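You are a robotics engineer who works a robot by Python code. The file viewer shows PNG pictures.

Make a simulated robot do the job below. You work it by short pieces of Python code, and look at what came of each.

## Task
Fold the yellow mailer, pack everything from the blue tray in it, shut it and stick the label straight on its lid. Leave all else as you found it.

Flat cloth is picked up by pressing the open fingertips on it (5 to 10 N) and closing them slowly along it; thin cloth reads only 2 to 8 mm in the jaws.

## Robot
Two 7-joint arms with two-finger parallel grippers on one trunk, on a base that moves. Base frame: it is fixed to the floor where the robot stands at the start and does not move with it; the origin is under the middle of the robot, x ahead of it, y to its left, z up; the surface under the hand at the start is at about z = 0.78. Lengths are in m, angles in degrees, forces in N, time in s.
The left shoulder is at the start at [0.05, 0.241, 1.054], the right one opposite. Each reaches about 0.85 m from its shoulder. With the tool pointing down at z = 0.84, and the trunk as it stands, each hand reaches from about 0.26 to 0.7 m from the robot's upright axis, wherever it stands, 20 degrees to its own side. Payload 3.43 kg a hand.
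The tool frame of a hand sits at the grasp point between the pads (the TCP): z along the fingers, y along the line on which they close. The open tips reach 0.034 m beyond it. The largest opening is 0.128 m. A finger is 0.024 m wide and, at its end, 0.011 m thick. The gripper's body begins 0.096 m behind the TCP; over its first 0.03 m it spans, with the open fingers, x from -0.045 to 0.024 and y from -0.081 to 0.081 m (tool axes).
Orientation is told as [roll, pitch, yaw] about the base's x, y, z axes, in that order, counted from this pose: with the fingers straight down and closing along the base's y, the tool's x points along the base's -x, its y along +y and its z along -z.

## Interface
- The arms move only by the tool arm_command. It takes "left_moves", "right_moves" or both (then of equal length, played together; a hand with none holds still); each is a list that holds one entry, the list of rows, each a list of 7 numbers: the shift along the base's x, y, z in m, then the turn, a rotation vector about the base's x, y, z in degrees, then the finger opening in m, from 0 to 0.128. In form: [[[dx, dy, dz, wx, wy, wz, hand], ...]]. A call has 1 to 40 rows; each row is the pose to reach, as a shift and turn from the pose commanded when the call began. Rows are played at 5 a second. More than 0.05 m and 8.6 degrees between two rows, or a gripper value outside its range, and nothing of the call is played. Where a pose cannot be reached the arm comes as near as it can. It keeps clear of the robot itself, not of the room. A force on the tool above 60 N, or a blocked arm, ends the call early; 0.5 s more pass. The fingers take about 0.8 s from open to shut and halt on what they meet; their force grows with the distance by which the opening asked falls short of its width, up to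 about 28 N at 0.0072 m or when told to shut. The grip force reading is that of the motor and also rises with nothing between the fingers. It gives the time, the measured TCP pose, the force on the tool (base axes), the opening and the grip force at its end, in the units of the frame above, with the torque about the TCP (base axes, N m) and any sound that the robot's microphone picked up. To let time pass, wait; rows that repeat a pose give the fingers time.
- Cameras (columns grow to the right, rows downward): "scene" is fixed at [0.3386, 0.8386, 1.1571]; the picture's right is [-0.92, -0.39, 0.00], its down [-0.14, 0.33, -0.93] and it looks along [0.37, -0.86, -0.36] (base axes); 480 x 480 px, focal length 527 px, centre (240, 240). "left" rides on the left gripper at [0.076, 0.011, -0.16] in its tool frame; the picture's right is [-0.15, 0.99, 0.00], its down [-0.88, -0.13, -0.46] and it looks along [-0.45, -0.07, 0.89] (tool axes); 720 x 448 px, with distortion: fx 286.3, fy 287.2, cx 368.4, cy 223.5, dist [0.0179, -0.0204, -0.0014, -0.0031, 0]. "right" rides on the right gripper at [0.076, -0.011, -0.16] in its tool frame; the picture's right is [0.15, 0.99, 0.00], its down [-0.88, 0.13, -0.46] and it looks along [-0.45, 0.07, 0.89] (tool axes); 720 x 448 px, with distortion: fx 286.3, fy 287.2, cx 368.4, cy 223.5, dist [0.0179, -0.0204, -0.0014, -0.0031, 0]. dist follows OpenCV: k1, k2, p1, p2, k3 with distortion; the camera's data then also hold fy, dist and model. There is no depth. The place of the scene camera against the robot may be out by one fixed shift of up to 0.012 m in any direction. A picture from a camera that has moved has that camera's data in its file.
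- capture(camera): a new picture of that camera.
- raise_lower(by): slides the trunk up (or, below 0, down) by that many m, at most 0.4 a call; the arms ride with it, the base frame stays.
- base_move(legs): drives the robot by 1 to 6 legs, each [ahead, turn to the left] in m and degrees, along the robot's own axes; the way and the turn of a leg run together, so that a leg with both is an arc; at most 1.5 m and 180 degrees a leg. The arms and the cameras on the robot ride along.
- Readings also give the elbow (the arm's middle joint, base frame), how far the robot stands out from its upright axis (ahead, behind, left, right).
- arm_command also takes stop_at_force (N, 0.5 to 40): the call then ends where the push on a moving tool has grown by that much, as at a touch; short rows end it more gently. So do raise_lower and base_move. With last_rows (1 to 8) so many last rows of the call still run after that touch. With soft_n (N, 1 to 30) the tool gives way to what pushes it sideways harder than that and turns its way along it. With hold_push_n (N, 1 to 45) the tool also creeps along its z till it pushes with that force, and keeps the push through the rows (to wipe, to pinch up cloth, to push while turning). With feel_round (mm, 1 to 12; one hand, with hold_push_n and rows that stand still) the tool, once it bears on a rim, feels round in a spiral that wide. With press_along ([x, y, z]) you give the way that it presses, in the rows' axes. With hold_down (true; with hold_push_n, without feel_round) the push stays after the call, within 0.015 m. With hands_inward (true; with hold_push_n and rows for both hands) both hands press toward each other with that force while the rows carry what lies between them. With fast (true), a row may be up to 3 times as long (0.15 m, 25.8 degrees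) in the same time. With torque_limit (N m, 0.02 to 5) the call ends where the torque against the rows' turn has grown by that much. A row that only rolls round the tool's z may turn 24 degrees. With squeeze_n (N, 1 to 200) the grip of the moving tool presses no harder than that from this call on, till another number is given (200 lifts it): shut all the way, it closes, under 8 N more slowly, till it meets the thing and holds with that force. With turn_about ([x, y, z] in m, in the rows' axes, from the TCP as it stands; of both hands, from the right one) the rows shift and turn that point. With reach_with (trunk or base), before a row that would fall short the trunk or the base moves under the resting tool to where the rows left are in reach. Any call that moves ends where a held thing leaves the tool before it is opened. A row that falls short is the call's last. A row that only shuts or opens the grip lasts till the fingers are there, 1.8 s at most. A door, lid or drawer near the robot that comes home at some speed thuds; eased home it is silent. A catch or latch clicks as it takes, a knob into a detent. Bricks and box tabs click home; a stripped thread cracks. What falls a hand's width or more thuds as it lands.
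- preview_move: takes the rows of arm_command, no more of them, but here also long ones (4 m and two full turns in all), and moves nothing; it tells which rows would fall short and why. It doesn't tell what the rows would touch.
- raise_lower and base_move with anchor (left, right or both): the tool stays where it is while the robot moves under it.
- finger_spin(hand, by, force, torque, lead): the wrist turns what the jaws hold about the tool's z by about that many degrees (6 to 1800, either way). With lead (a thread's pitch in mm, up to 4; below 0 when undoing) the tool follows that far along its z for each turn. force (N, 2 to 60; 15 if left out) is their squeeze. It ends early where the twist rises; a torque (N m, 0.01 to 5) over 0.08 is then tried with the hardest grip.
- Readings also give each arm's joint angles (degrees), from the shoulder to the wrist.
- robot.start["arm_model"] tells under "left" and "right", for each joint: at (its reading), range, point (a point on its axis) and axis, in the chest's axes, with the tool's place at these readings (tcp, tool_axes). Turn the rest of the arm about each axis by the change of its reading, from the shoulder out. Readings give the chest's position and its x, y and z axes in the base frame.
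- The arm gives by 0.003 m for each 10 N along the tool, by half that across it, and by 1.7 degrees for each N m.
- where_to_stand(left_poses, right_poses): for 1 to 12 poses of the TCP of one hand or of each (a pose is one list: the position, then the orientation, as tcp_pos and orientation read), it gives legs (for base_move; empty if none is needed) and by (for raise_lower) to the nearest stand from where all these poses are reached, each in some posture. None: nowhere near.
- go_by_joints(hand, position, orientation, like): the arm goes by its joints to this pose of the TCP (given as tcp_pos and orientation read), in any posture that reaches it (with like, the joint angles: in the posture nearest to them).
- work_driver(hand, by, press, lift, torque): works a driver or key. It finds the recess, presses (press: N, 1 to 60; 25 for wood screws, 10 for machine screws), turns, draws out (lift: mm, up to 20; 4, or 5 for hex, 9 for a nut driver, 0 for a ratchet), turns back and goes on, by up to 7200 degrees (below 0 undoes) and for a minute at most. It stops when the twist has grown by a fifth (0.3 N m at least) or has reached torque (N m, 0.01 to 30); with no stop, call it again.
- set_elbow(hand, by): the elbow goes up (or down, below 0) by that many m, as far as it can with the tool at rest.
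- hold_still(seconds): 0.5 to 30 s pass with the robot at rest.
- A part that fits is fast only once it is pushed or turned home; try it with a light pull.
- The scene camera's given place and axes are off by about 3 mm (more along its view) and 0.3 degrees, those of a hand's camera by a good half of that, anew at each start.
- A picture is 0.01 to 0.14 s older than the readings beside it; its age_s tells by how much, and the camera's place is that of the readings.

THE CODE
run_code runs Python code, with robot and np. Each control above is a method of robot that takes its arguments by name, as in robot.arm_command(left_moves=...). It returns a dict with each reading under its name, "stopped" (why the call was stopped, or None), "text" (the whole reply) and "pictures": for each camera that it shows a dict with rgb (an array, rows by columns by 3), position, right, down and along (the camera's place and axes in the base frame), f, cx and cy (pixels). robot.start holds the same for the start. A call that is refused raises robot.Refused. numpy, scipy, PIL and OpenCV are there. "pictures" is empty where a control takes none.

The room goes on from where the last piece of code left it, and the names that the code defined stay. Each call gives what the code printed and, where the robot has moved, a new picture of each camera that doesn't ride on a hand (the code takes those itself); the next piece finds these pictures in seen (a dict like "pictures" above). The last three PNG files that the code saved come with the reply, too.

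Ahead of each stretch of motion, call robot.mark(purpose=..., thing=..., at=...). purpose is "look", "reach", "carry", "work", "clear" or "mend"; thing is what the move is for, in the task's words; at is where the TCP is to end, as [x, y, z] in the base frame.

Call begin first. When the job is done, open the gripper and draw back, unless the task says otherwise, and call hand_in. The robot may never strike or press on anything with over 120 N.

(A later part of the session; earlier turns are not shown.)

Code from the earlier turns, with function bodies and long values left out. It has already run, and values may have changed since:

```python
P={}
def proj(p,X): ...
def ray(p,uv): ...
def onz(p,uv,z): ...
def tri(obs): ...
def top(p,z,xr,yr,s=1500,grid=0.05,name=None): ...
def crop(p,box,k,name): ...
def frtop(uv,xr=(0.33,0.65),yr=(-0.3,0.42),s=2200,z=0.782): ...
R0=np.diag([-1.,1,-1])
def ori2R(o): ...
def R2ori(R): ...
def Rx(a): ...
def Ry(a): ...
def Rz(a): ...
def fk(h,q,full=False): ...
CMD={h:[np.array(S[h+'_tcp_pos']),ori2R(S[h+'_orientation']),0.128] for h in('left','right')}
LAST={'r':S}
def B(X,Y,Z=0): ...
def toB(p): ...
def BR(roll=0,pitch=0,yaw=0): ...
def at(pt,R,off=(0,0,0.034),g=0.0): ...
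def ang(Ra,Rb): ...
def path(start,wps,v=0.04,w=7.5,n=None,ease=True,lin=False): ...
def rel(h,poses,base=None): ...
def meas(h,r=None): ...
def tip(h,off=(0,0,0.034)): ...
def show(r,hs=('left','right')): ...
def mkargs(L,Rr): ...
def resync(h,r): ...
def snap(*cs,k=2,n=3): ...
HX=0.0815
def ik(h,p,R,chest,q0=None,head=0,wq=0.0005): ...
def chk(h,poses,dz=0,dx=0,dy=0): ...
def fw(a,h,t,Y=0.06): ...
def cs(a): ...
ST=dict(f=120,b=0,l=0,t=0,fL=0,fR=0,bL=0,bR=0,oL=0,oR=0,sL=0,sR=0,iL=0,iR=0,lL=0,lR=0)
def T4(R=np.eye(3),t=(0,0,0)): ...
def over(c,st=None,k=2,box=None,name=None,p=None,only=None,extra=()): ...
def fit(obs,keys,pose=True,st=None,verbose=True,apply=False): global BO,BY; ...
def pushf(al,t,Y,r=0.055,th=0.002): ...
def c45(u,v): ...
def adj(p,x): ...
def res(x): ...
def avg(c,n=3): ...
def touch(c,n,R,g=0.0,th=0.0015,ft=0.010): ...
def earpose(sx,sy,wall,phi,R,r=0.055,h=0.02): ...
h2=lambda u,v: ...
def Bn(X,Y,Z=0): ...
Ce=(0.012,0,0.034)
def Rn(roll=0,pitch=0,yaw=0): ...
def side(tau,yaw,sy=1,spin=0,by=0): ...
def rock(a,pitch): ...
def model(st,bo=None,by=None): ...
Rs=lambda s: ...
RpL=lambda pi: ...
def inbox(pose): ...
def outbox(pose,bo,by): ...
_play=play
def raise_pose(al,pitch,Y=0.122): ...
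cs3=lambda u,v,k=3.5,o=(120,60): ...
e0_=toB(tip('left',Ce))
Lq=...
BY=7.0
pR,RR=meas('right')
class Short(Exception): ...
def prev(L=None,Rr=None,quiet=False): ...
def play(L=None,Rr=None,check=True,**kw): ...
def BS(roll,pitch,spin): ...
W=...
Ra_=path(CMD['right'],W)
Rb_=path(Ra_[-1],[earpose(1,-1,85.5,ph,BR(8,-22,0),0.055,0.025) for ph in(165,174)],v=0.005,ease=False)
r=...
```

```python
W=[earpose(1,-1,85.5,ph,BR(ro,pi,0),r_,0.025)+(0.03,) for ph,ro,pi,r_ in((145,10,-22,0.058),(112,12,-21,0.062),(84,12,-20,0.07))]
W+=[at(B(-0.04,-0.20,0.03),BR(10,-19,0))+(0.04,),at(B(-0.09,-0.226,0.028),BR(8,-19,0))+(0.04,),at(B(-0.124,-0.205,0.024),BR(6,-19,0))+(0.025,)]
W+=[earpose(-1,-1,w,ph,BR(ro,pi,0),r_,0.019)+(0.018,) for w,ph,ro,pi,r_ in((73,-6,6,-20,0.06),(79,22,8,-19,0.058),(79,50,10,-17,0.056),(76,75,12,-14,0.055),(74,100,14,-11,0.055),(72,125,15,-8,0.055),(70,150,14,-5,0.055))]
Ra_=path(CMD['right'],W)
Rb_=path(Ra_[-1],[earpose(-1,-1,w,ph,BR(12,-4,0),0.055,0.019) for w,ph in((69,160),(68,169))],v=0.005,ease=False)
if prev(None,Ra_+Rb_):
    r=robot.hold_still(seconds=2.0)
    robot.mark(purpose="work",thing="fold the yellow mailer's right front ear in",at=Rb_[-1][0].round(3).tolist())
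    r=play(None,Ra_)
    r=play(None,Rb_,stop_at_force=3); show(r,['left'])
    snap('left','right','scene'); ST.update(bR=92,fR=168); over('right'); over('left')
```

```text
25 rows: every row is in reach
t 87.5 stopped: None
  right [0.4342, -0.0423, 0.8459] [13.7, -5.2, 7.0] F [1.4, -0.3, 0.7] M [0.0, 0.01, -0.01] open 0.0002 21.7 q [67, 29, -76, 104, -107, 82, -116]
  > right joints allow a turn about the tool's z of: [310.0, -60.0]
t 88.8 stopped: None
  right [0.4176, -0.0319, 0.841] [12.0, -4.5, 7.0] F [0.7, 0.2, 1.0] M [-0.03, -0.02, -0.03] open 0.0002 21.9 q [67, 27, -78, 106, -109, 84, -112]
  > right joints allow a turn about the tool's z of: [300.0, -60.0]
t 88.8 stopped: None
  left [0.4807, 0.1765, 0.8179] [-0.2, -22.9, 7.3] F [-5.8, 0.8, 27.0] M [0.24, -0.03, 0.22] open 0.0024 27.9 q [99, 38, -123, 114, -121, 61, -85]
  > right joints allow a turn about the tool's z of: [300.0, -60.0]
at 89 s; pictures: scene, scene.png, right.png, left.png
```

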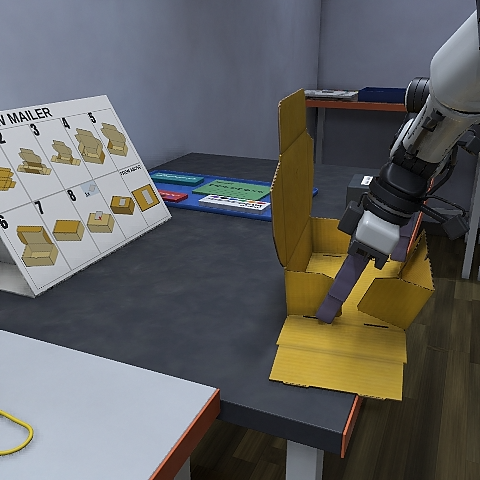

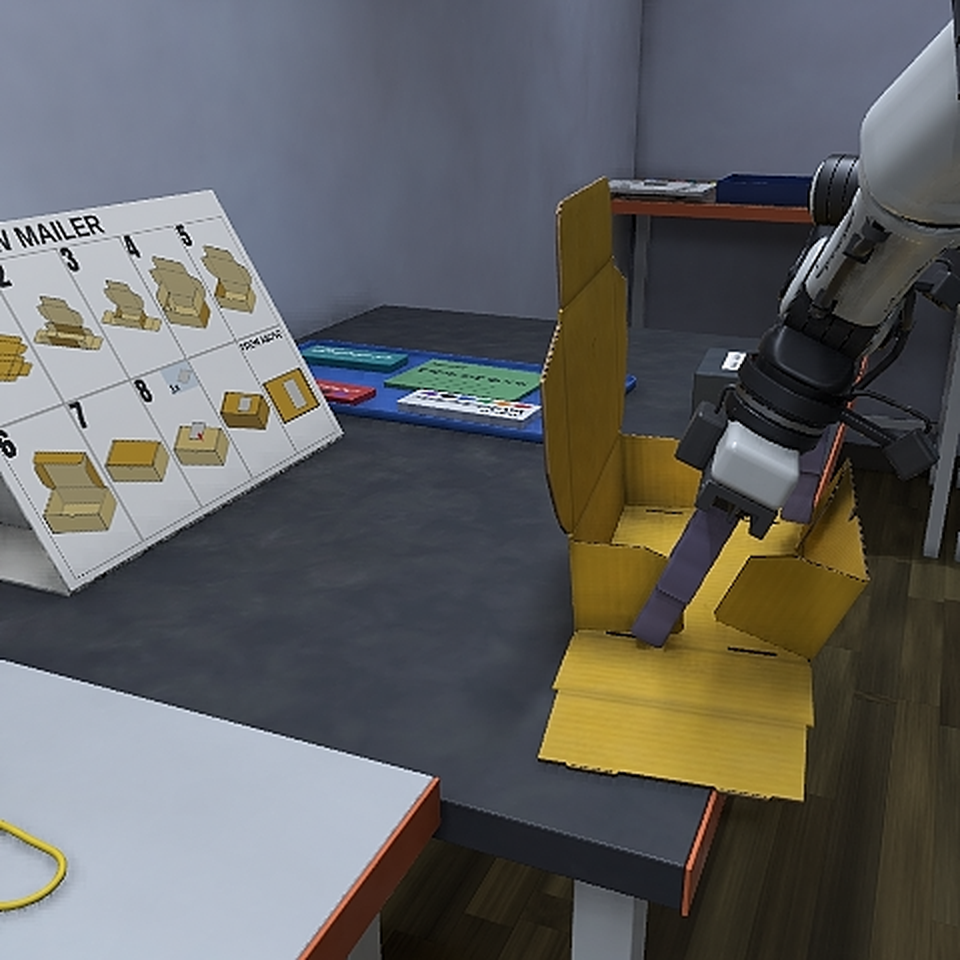

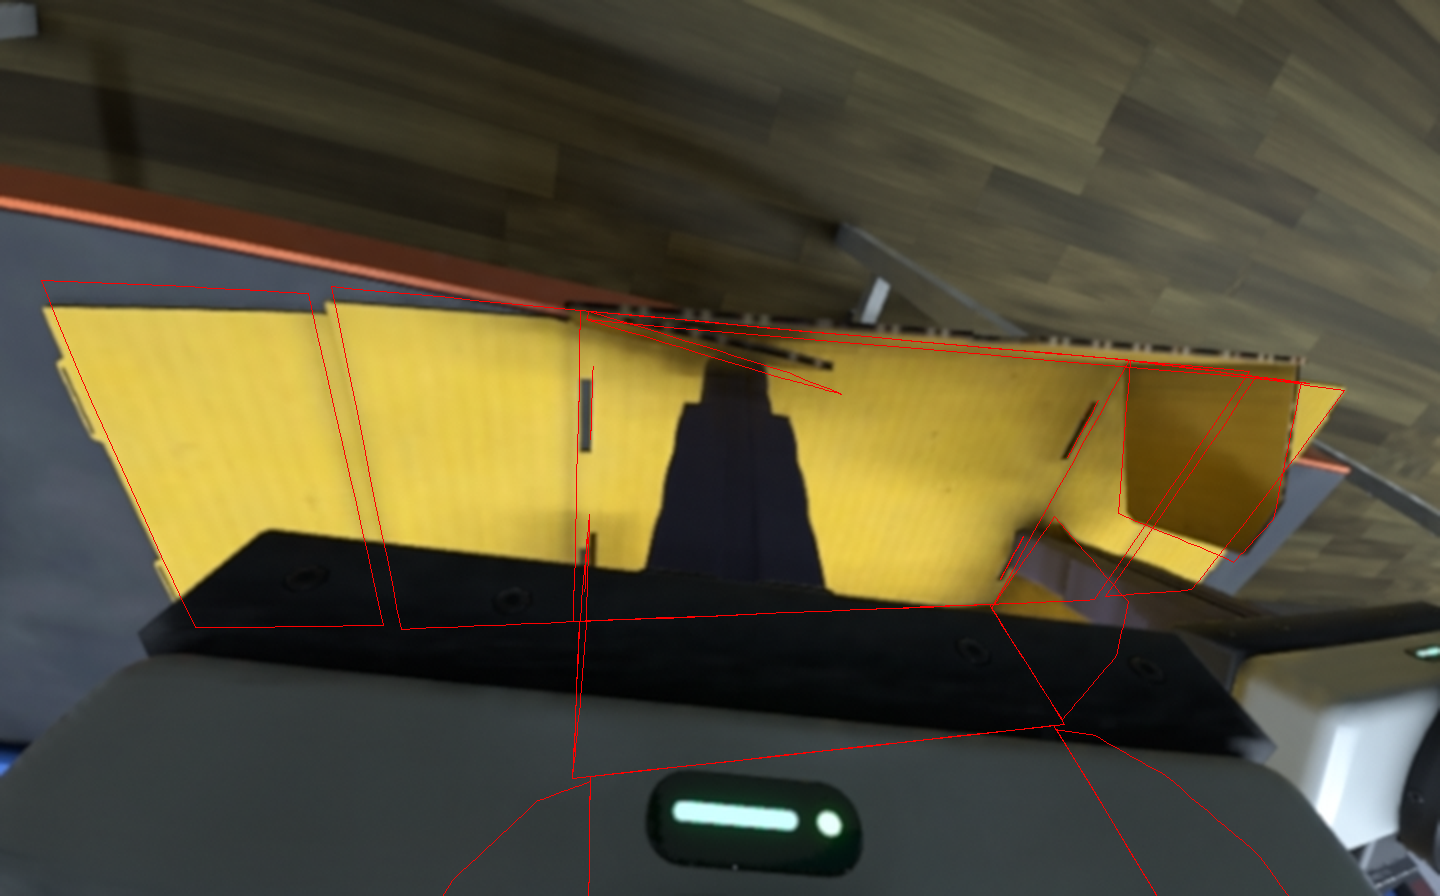

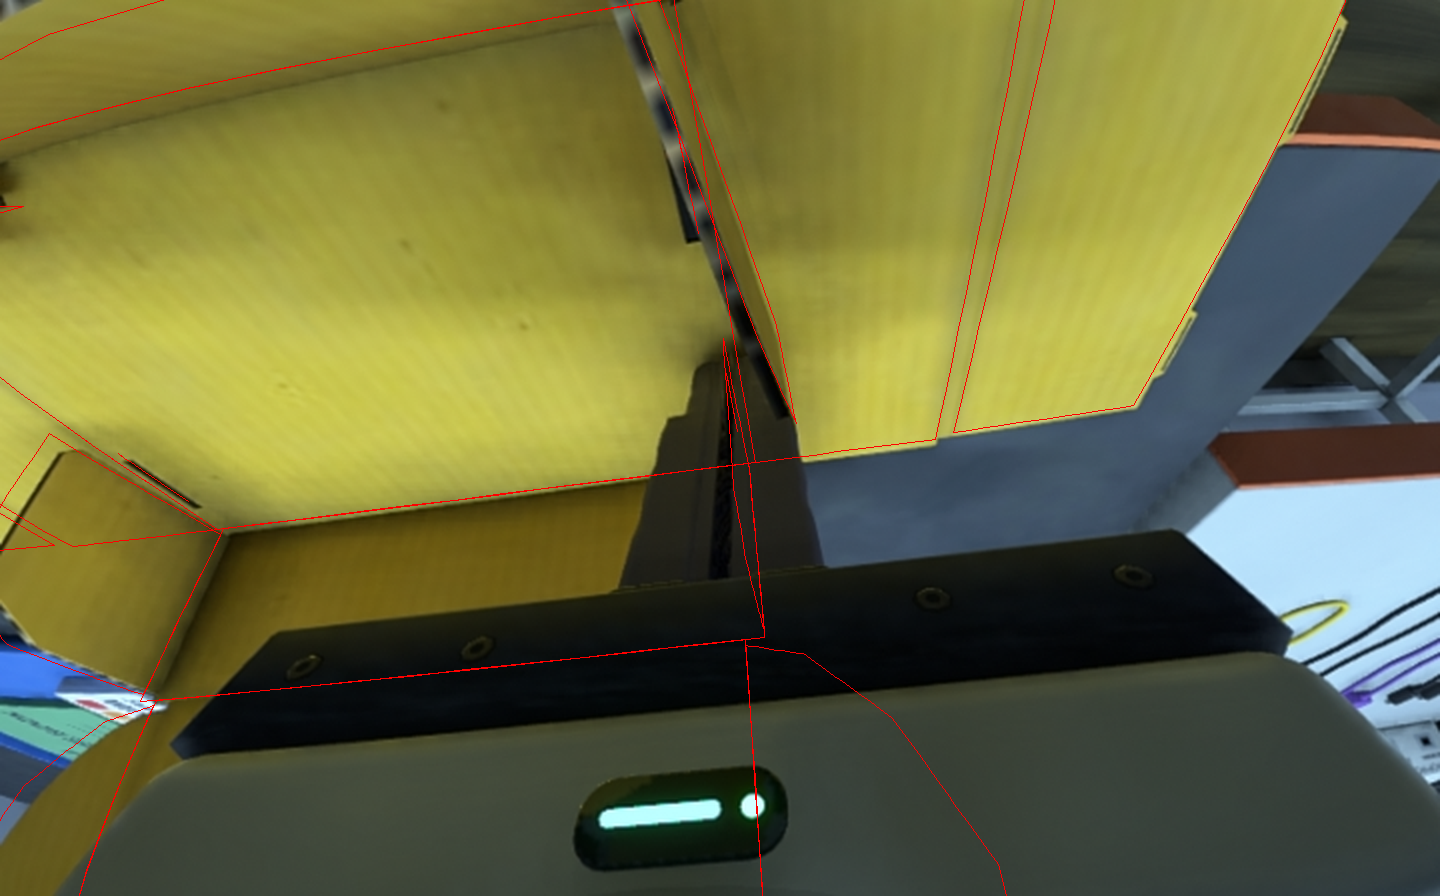

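```python
BO=np.array([0.4795,0.0525,0.782]); BY=7.8
W=[earpose(-1,-1,68,ph,BR(ro,pi,ya),r_,h_)+(0.02,) for ph,ro,pi,ya,r_,h_ in((145,12,-5,-8,0.058,0.02),(115,11,-6,-22,0.062,0.028),(88,10,-5,-38,0.068,0.045))]
W+=[at(B(-0.02,-0.145,0.10),BR(5,-2,-62),g=0.02)+(0.03,),at(B(-0.024,-0.119,0.104),BR(0,0,-90),g=0.056)+(0.02,)]
Ra_=path(CMD['right'],W,w=8)
if prev(None,Ra_):
    r=robot.hold_still(seconds=2.0)
    robot.mark(purpose="reach",thing="yellow mailer's right ears, to hold both walls upright",at=Ra_[-1][0].round(3).tolist())
    r=play(None,Ra_)
    snap('left','right','scene'); ST.update(bR=92,fR=92,f=70); over('right'); over('left'); over('scene',box=(220,60,480,420),k=3.5)
```

```text
13 rows: every row is in reach
t 93.7 stopped: None
  right [0.4717, -0.0674, 0.9196] [-0.2, 0.0, -82.5] F [1.0, -1.1, -0.4] M [0.01, 0.0, 0.0] open 0.0565 0.1 q [79, 20, -74, 90, -100, 102, -30]
  > right joints allow a turn about the tool's z of: [200.0, -140.0]
at 94 s; pictures: scene, right.png, left.png, scene.png
```

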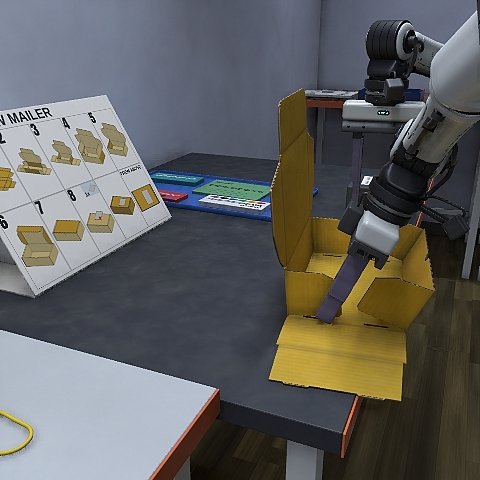

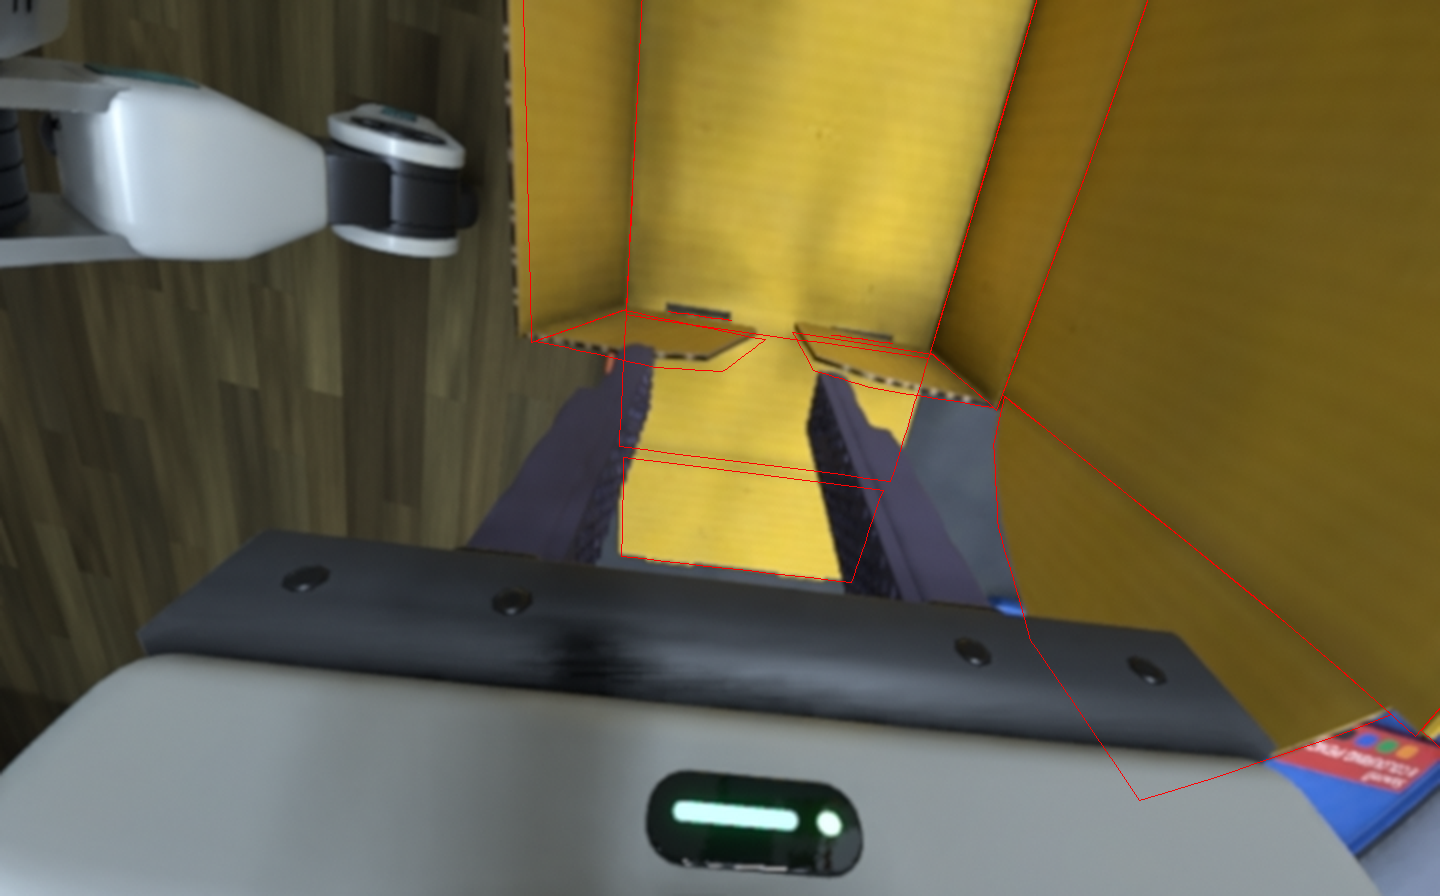

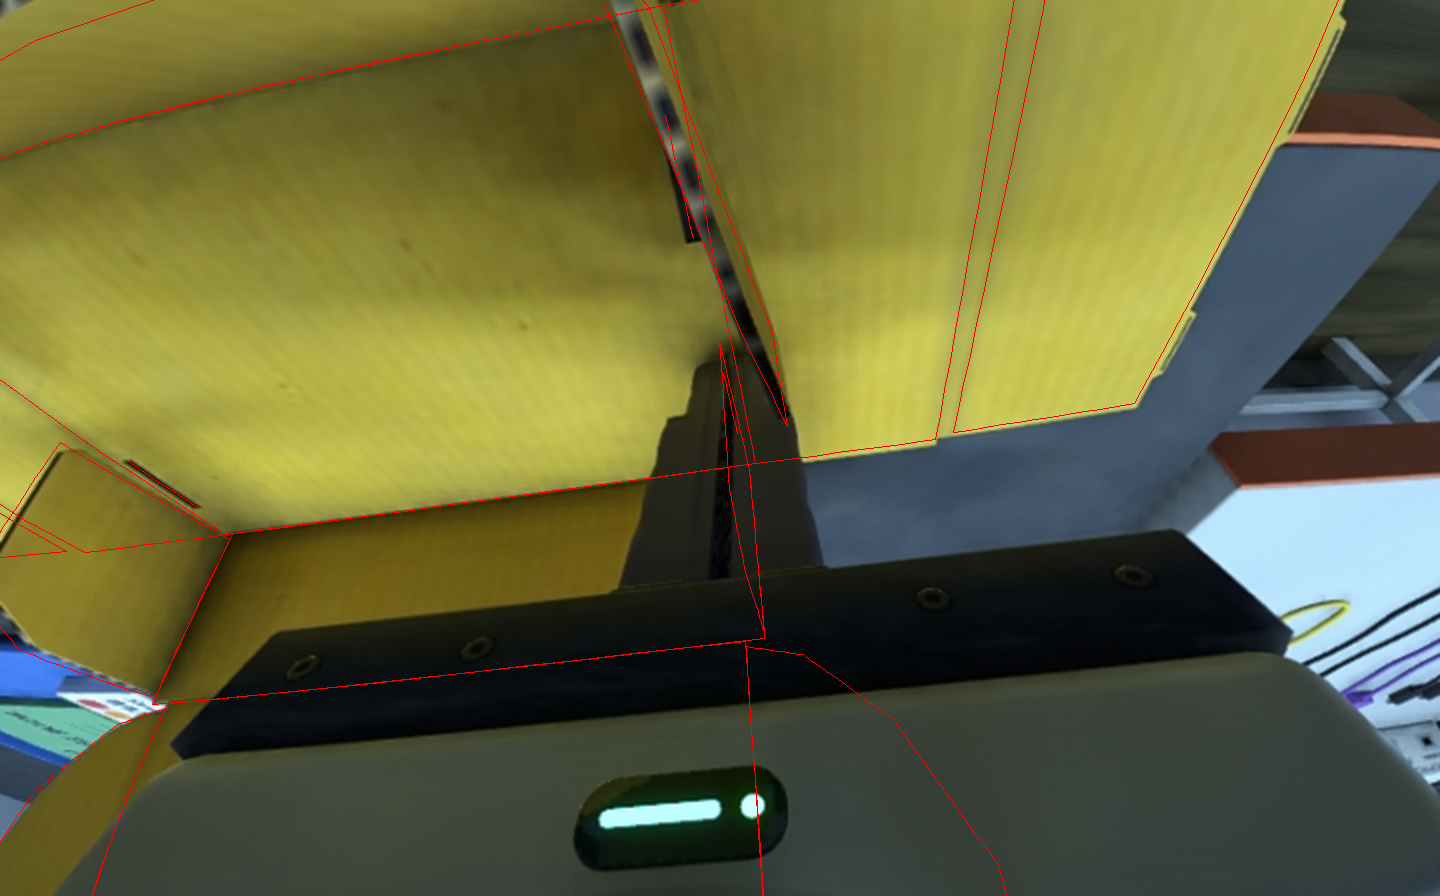

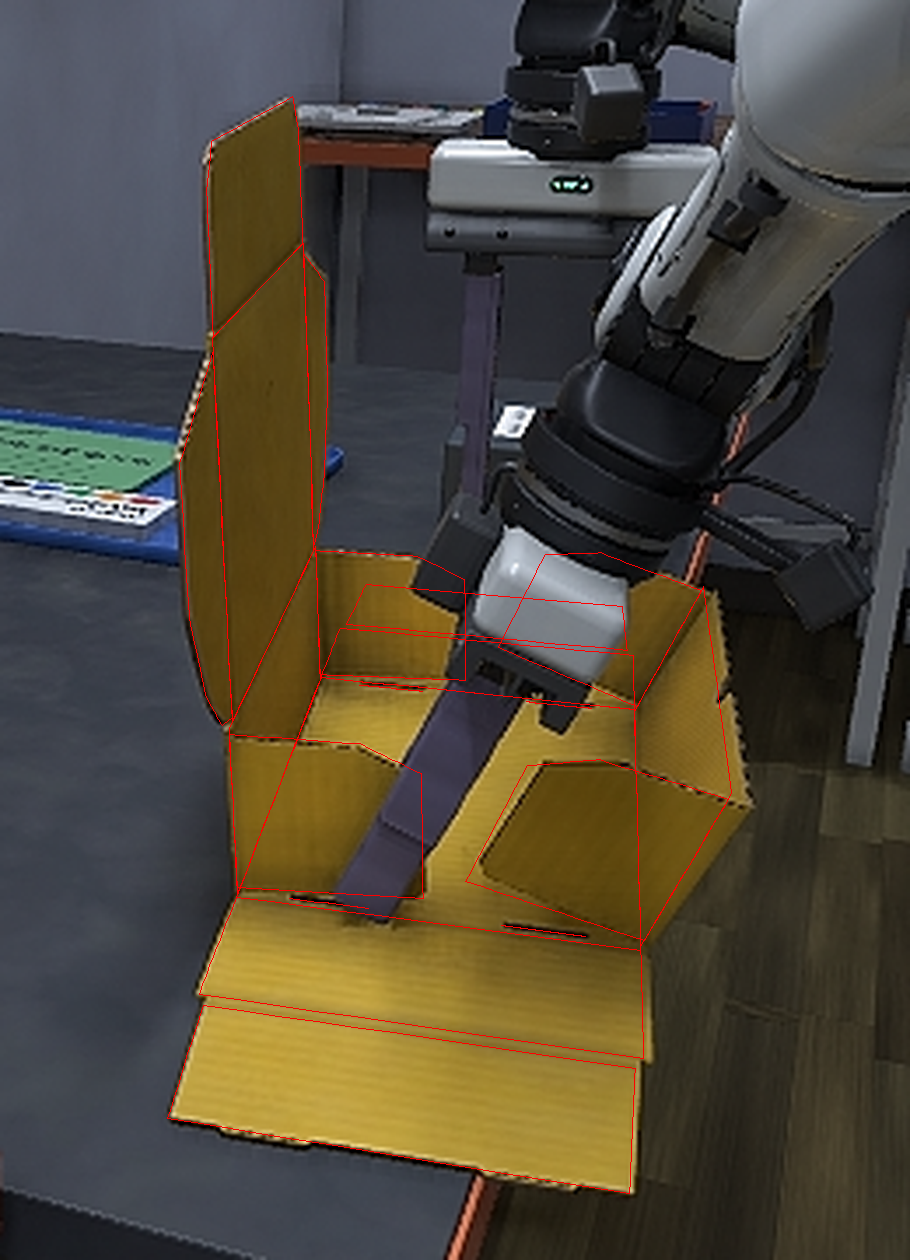

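```python
pl=P['left'];pr=P['right'];ps=P['scene']
cs3=lambda u,v,k=3.5,o=(220,60):((u/k+o[0])*2,(v/k+o[1])*2)
fit([(pr,'slotR-1',1,(667,307)),(pr,'slotR-1',0,(731,316)),(pr,'slotR1',1,(892,338)),(pr,'f',3,(521,334)),(pr,'f',(2,3),(507,30)),(pr,'fR',2,(709,357)),(pr,'fR',1,(756,329)),(pr,'bR',2,(815,358)),(pr,'bR',1,(795,324)),(pr,'b',3,(1002,405)),
     (pl,'slotR1',0,(126,461)),(pl,'slotR1',1,(199,506)),(pl,'iL',2,(1138,407)),(pl,'slotL-1',0,(694,241)),(ps,'iL',3,cs3(631,1191)),(ps,'f',2,cs3(752,806)),(ps,'fL',2,cs3(542,765))],['f','fR','bR','b','fL'],apply=True)
m=model(ST)
for k in('fR','bR'): print(k,[toB(v).round(4).tolist() for v in m[k]])
crop(pr,(240,130,520,240),5,'a.png')
```

```text
{'f': np.float64(65.9), 'fR': np.float64(95.5), 'bR': np.float64(95.0), 'b': np.float64(84.7), 'fL': np.float64(75.6)} [0.479  0.0539 0.782 ] 7.63 res [ 0.  1. -1.  2. -0.  3. -2.  1.  1. -2.  0.  5.  0.  3.  2. -1. -1. -4.
  3.  3. -2. -1.  0. -1. -3.  4. -4. -2.  3. -4. -2.  2. -1.]
fR [[-0.0827, -0.1215, 0.0027], [-0.0128, -0.1141, 0.0341], [-0.0357, -0.1141, 0.0852], [-0.0624, -0.1164, 0.0864], [-0.1114, -0.1215, 0.0666]]
bR [[0.0818, -0.1215, 0.003], [0.0054, -0.1149, 0.0101], [0.0106, -0.1149, 0.0658], [0.0355, -0.1169, 0.0756], [0.0882, -0.1215, 0.0727]]
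at 94 s; pictures: a.png
```

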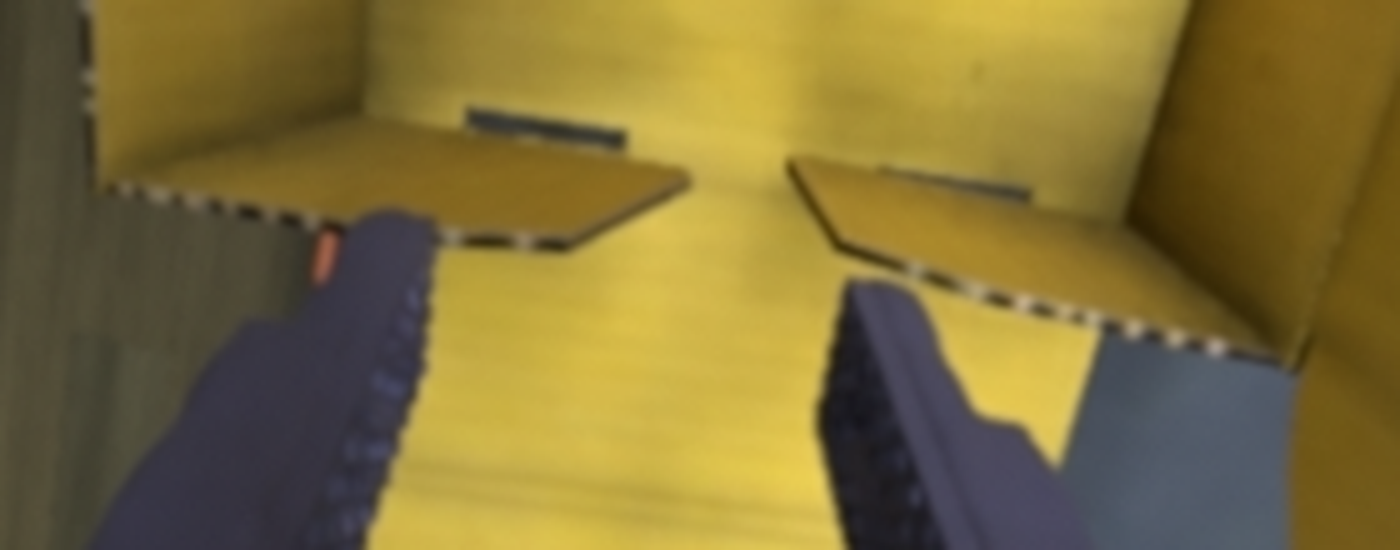

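```python
Rv=BR(0,0,-90)
def twoear(a,pre=0.001,g=0.063,Y=-0.116):
    r_=0.0885-pre; return at(B(-HX+r_*np.sin(np.radians(a))-0.001+0.0363,Y,r_*np.cos(np.radians(a))),Rv,g=g)
Ra_=path(CMD['right'],[twoear(12.5,-0.006)+(0.012,),twoear(12.5,0.0)+(0.004,),twoear(16,0.0012)+(0.005,),twoear(24,0.0012)+(0.006,),twoear(31.5,0.0012)+(0.005,)])
robot.mark(purpose="work",thing="hold the yellow mailer's walls upright by the right ears",at=Ra_[-1][0].round(3).tolist())
r=play(None,Ra_); print(toB(tip('right')))
snap('left','right','scene'); ST.update(f=85); over('right'); over('left'); over('scene',box=(220,60,480,420),k=3.5)
```

```text
t 95.9 stopped: None
  right [0.4935, -0.0623, 0.8904] [-0.2, 0.1, -82.5] F [0.2, 0.0, 3.1] M [0.03, 0.06, -0.04] open 0.0624 0.2 q [78, 18, -76, 83, -103, 98, -34]
  > right joints allow a turn about the tool's z of: [210.0, -130.0]
[-0.0011441  -0.11699886  0.07440026]
at 96 s; pictures: scene, right.png, left.png, scene.png
```

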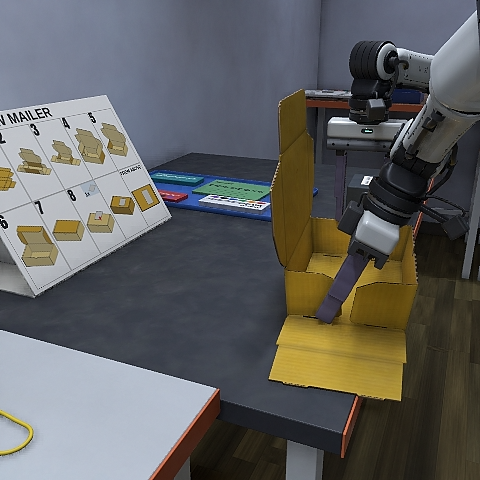

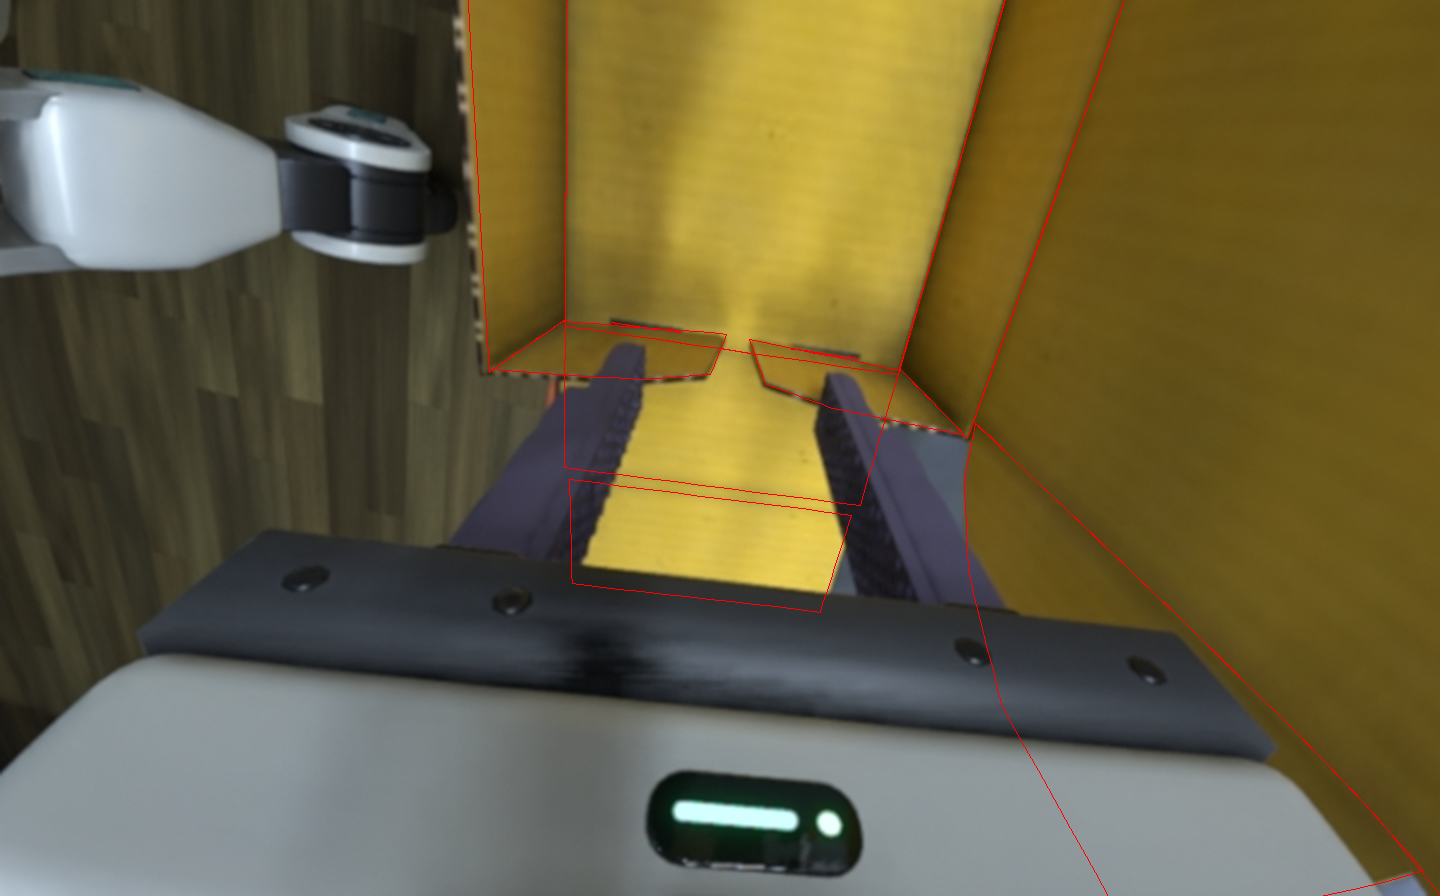

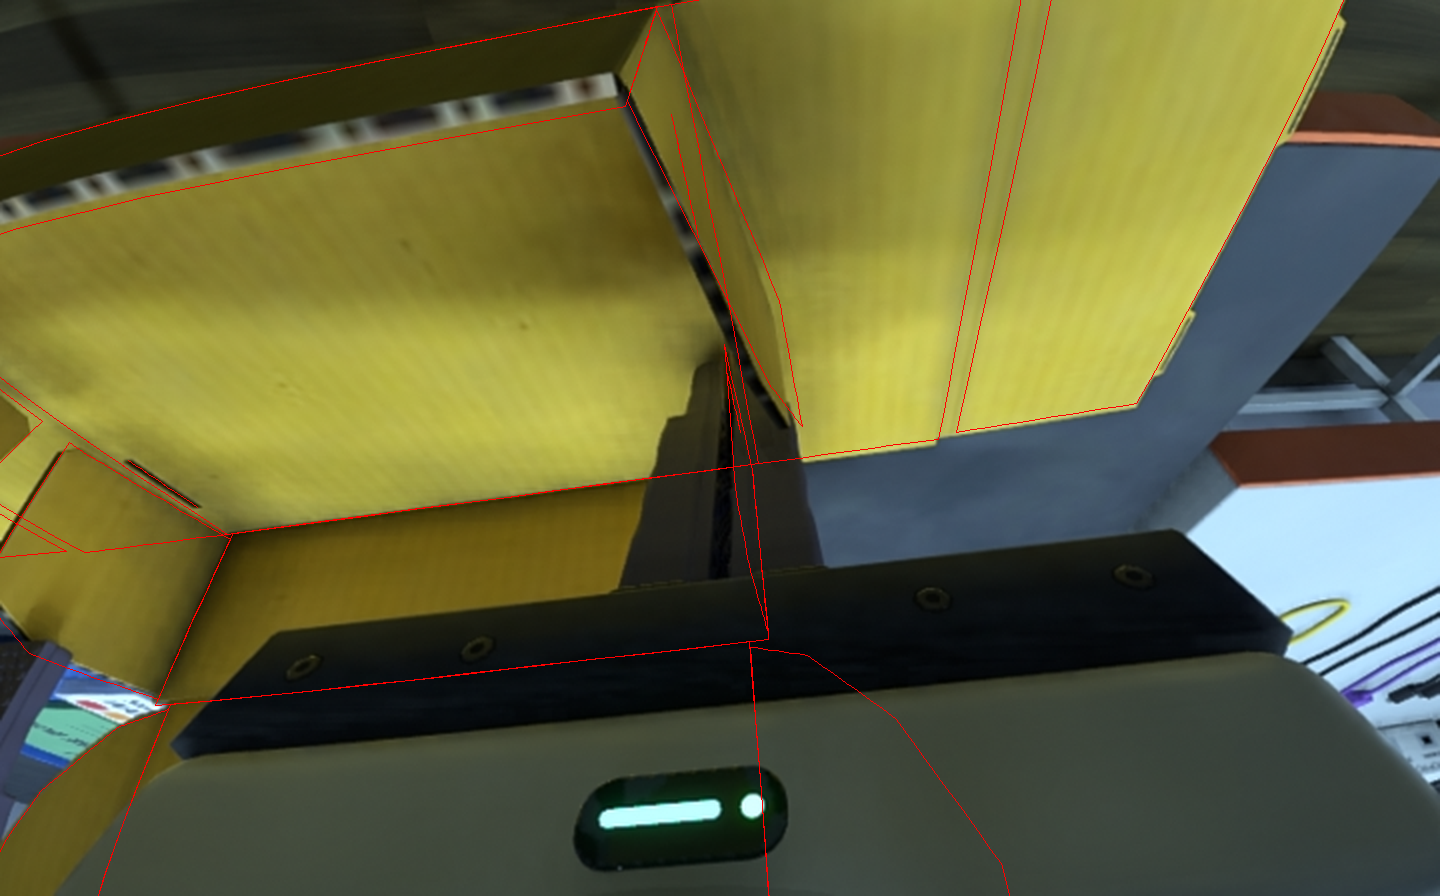

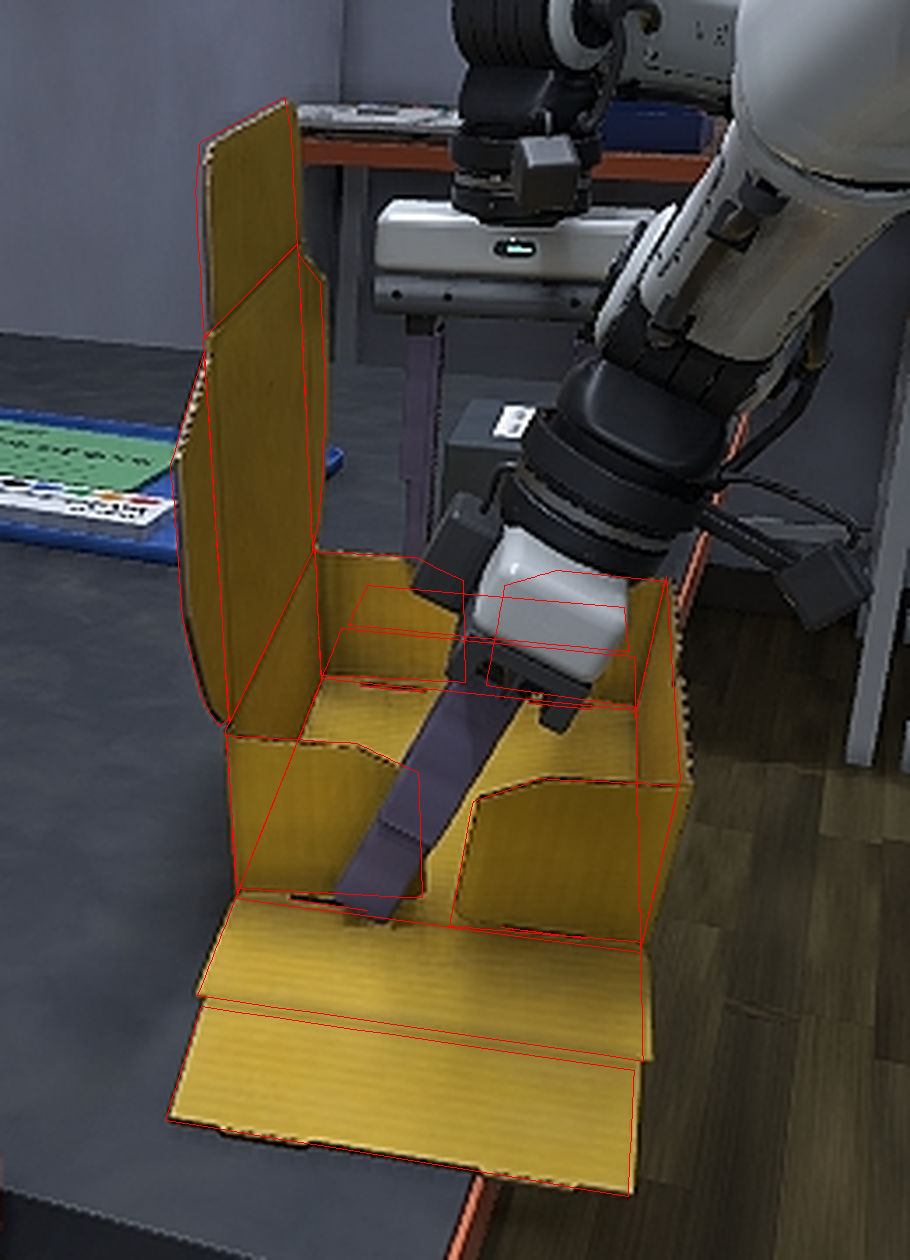

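```python
Rp=[at(B(0.0,-0.116,0.0715),Rv,g=0.063)]*2
resync('left',LAST['r']); pL,RL=meas('left')
La=[(pL,RL,0.016),(pL+[0,0,0.001],RL,0.02)]
La+=path(La[-1],[at(B(0.028,0.124,0.04),BR(0,-17,0),g=0.02)+(0.025,),at(B(0.02,0.13,0.088),BR(-4,-10,0),g=0.018)+(0.03,),at(B(-0.005,0.165,0.09),BR(-10,-6,0),g=0.0)+(0.03,)])
robot.mark(purpose="clear",thing="yellow mailer's left back ear",at=La[-1][0].round(3).tolist())
r=play([tuple(CMD['left'])]+La,Rp)
Rq=[at(B(0.0,-0.113,0.069),Rv,g=0.056),at(B(0.0,-0.109,0.067),Rv,g=0.050),at(B(0.0,-0.106,0.066),Rv,g=0.049),at(B(0.0,-0.106,0.065),Rv,g=0.049)]
robot.mark(purpose="work",thing="hold the yellow mailer's walls upright by the right ears",at=Rq[-1][0].round(3).tolist())
r=play(None,Rq); print(toB(tip('right')))
snap('left','right','scene'); ST.update(f=90,b=90,fR=106,bR=106,bL=90); over('right'); over('left'); over('scene',box=(220,60,480,420),k=3.5)
```

```text
t 98.0 stopped: None
  left [0.444, 0.2228, 0.9006] [-10.2, -5.3, 7.3] F [0.2, -0.1, 0.3] M [0.0, -0.02, -0.01] open 0.0 21.9 q [107, 56, -114, 113, -85, 66, -119]
  right [0.4958, -0.0604, 0.8903] [0.2, 0.1, -82.4] F [-1.8, 0.7, 7.8] M [0.03, -0.18, 0.02] open 0.0619 0.0 q [78, 18, -76, 84, -103, 98, -34]
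  > left joints allow a turn about the tool's z of: [50.0, -290.0]
  > right joints allow a turn about the tool's z of: [210.0, -130.0]
  ! left off the aim by [-0.0039  0.0007 -0.0047] 0.8
  ! right off the aim by [0.0014 0.0007 0.0028] 0.2
t 99.1 stopped: None
  right [0.4947, -0.0499, 0.8839] [0.2, 0.0, -82.5] F [0.1, -0.1, 13.0] M [-0.04, -0.1, -0.06] open 0.048 0.2 q [77, 16, -77, 82, -104, 98, -34]
  > right joints allow a turn about the tool's z of: [210.0, -140.0]
  ! right off the aim by [0.0017 0.0013 0.0029] 0.2
[ 0.00192852 -0.10492776  0.06790021]
at 99 s; pictures: scene, right.png, left.png, scene.png
```

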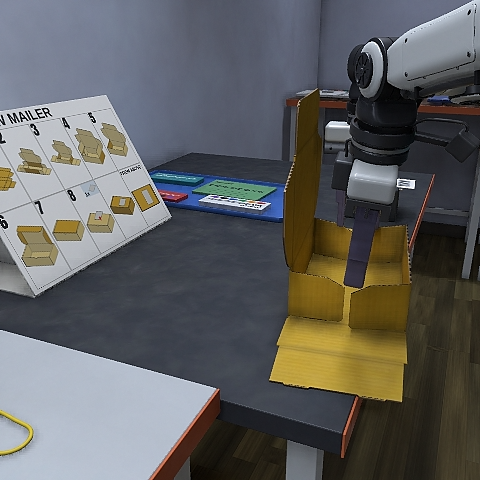

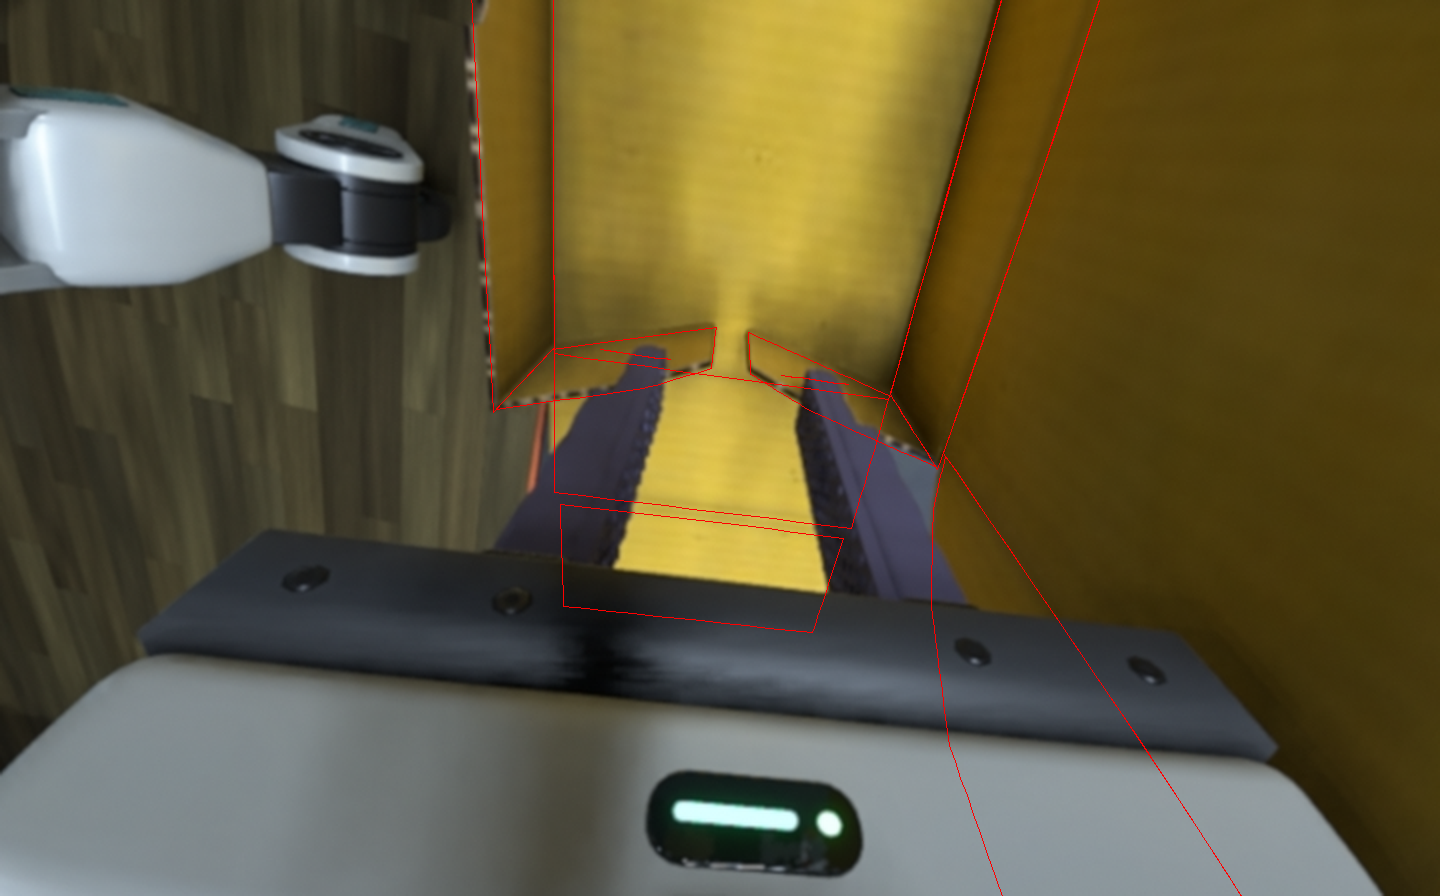

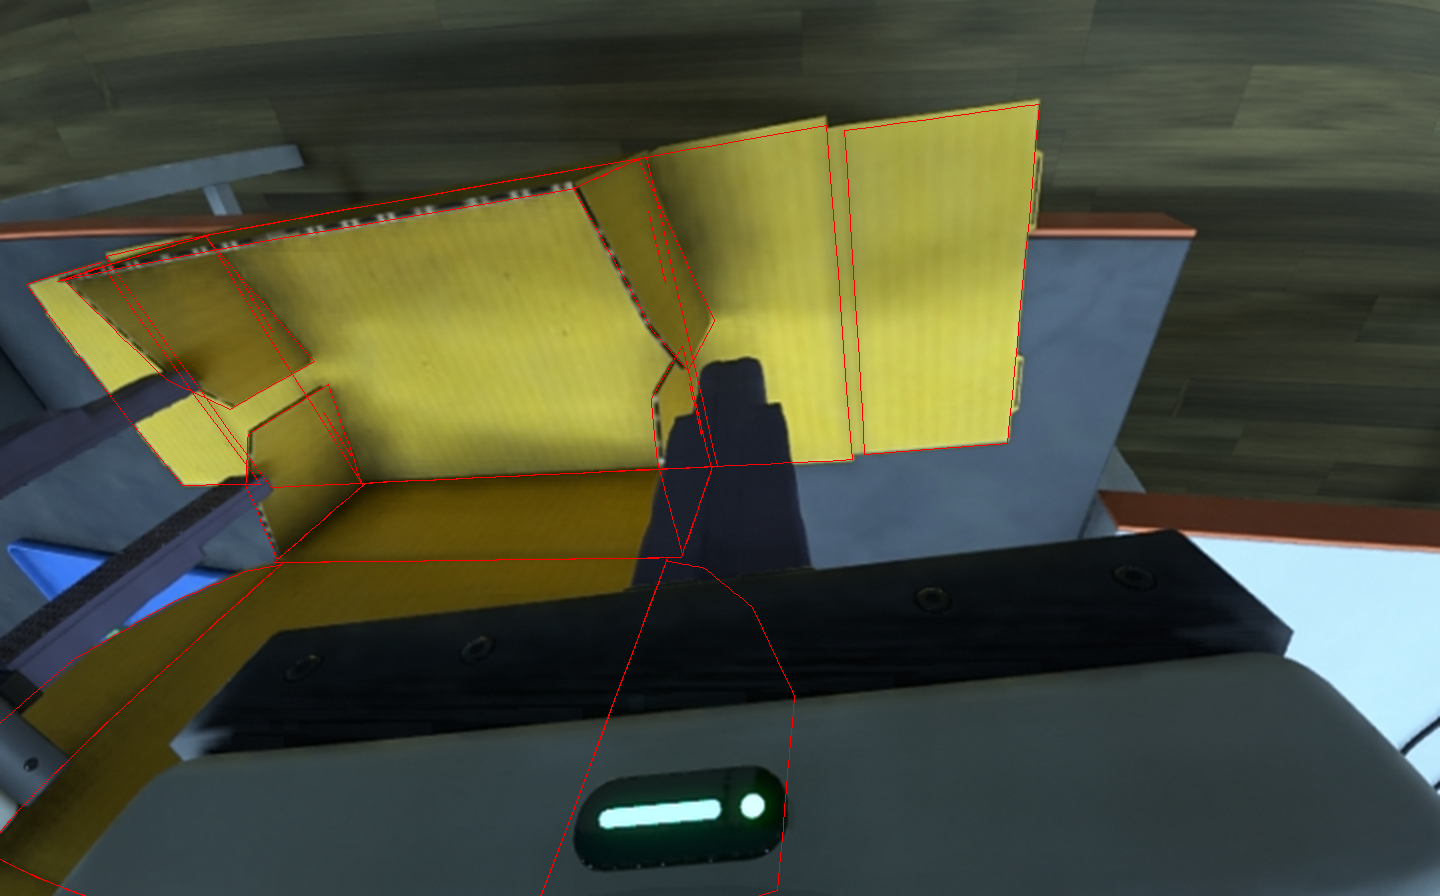

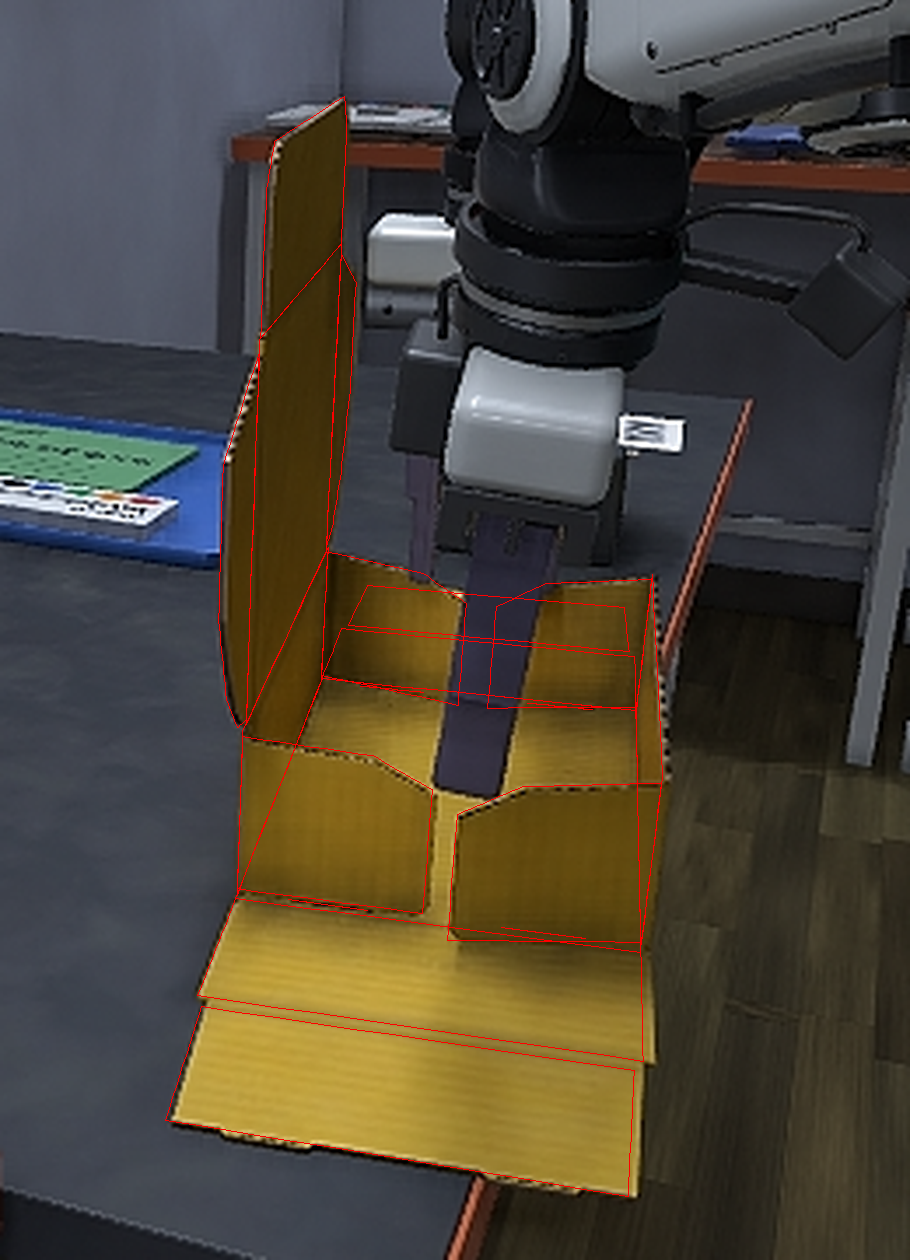

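```python
resync('left',LAST['r'])
r=play(None,[tuple(CMD['right'])]*3,hold_push_n=32,hold_down=True); print(toB(tip('right')))
snap('left','right','scene',n=5); over('left'); over('scene',box=(260,220,440,400),k=7); crop(P['scene'],(280,270,420,340),10,'a.png')
```

```text
t 100.0 stopped: None
  right [0.4946, -0.048, 0.8824] [0.5, 0.3, -82.4] F [-2.3, 0.4, 29.9] M [-0.06, 0.03, -0.01] open 0.0467 0.1 q [77, 16, -77, 82, -104, 97, -34]
  > right joints allow a turn about the tool's z of: [210.0, -140.0]
[ 0.00225972 -0.10285316  0.06640176]
at 100 s; pictures: scene, left.png, scene.png, a.png
```

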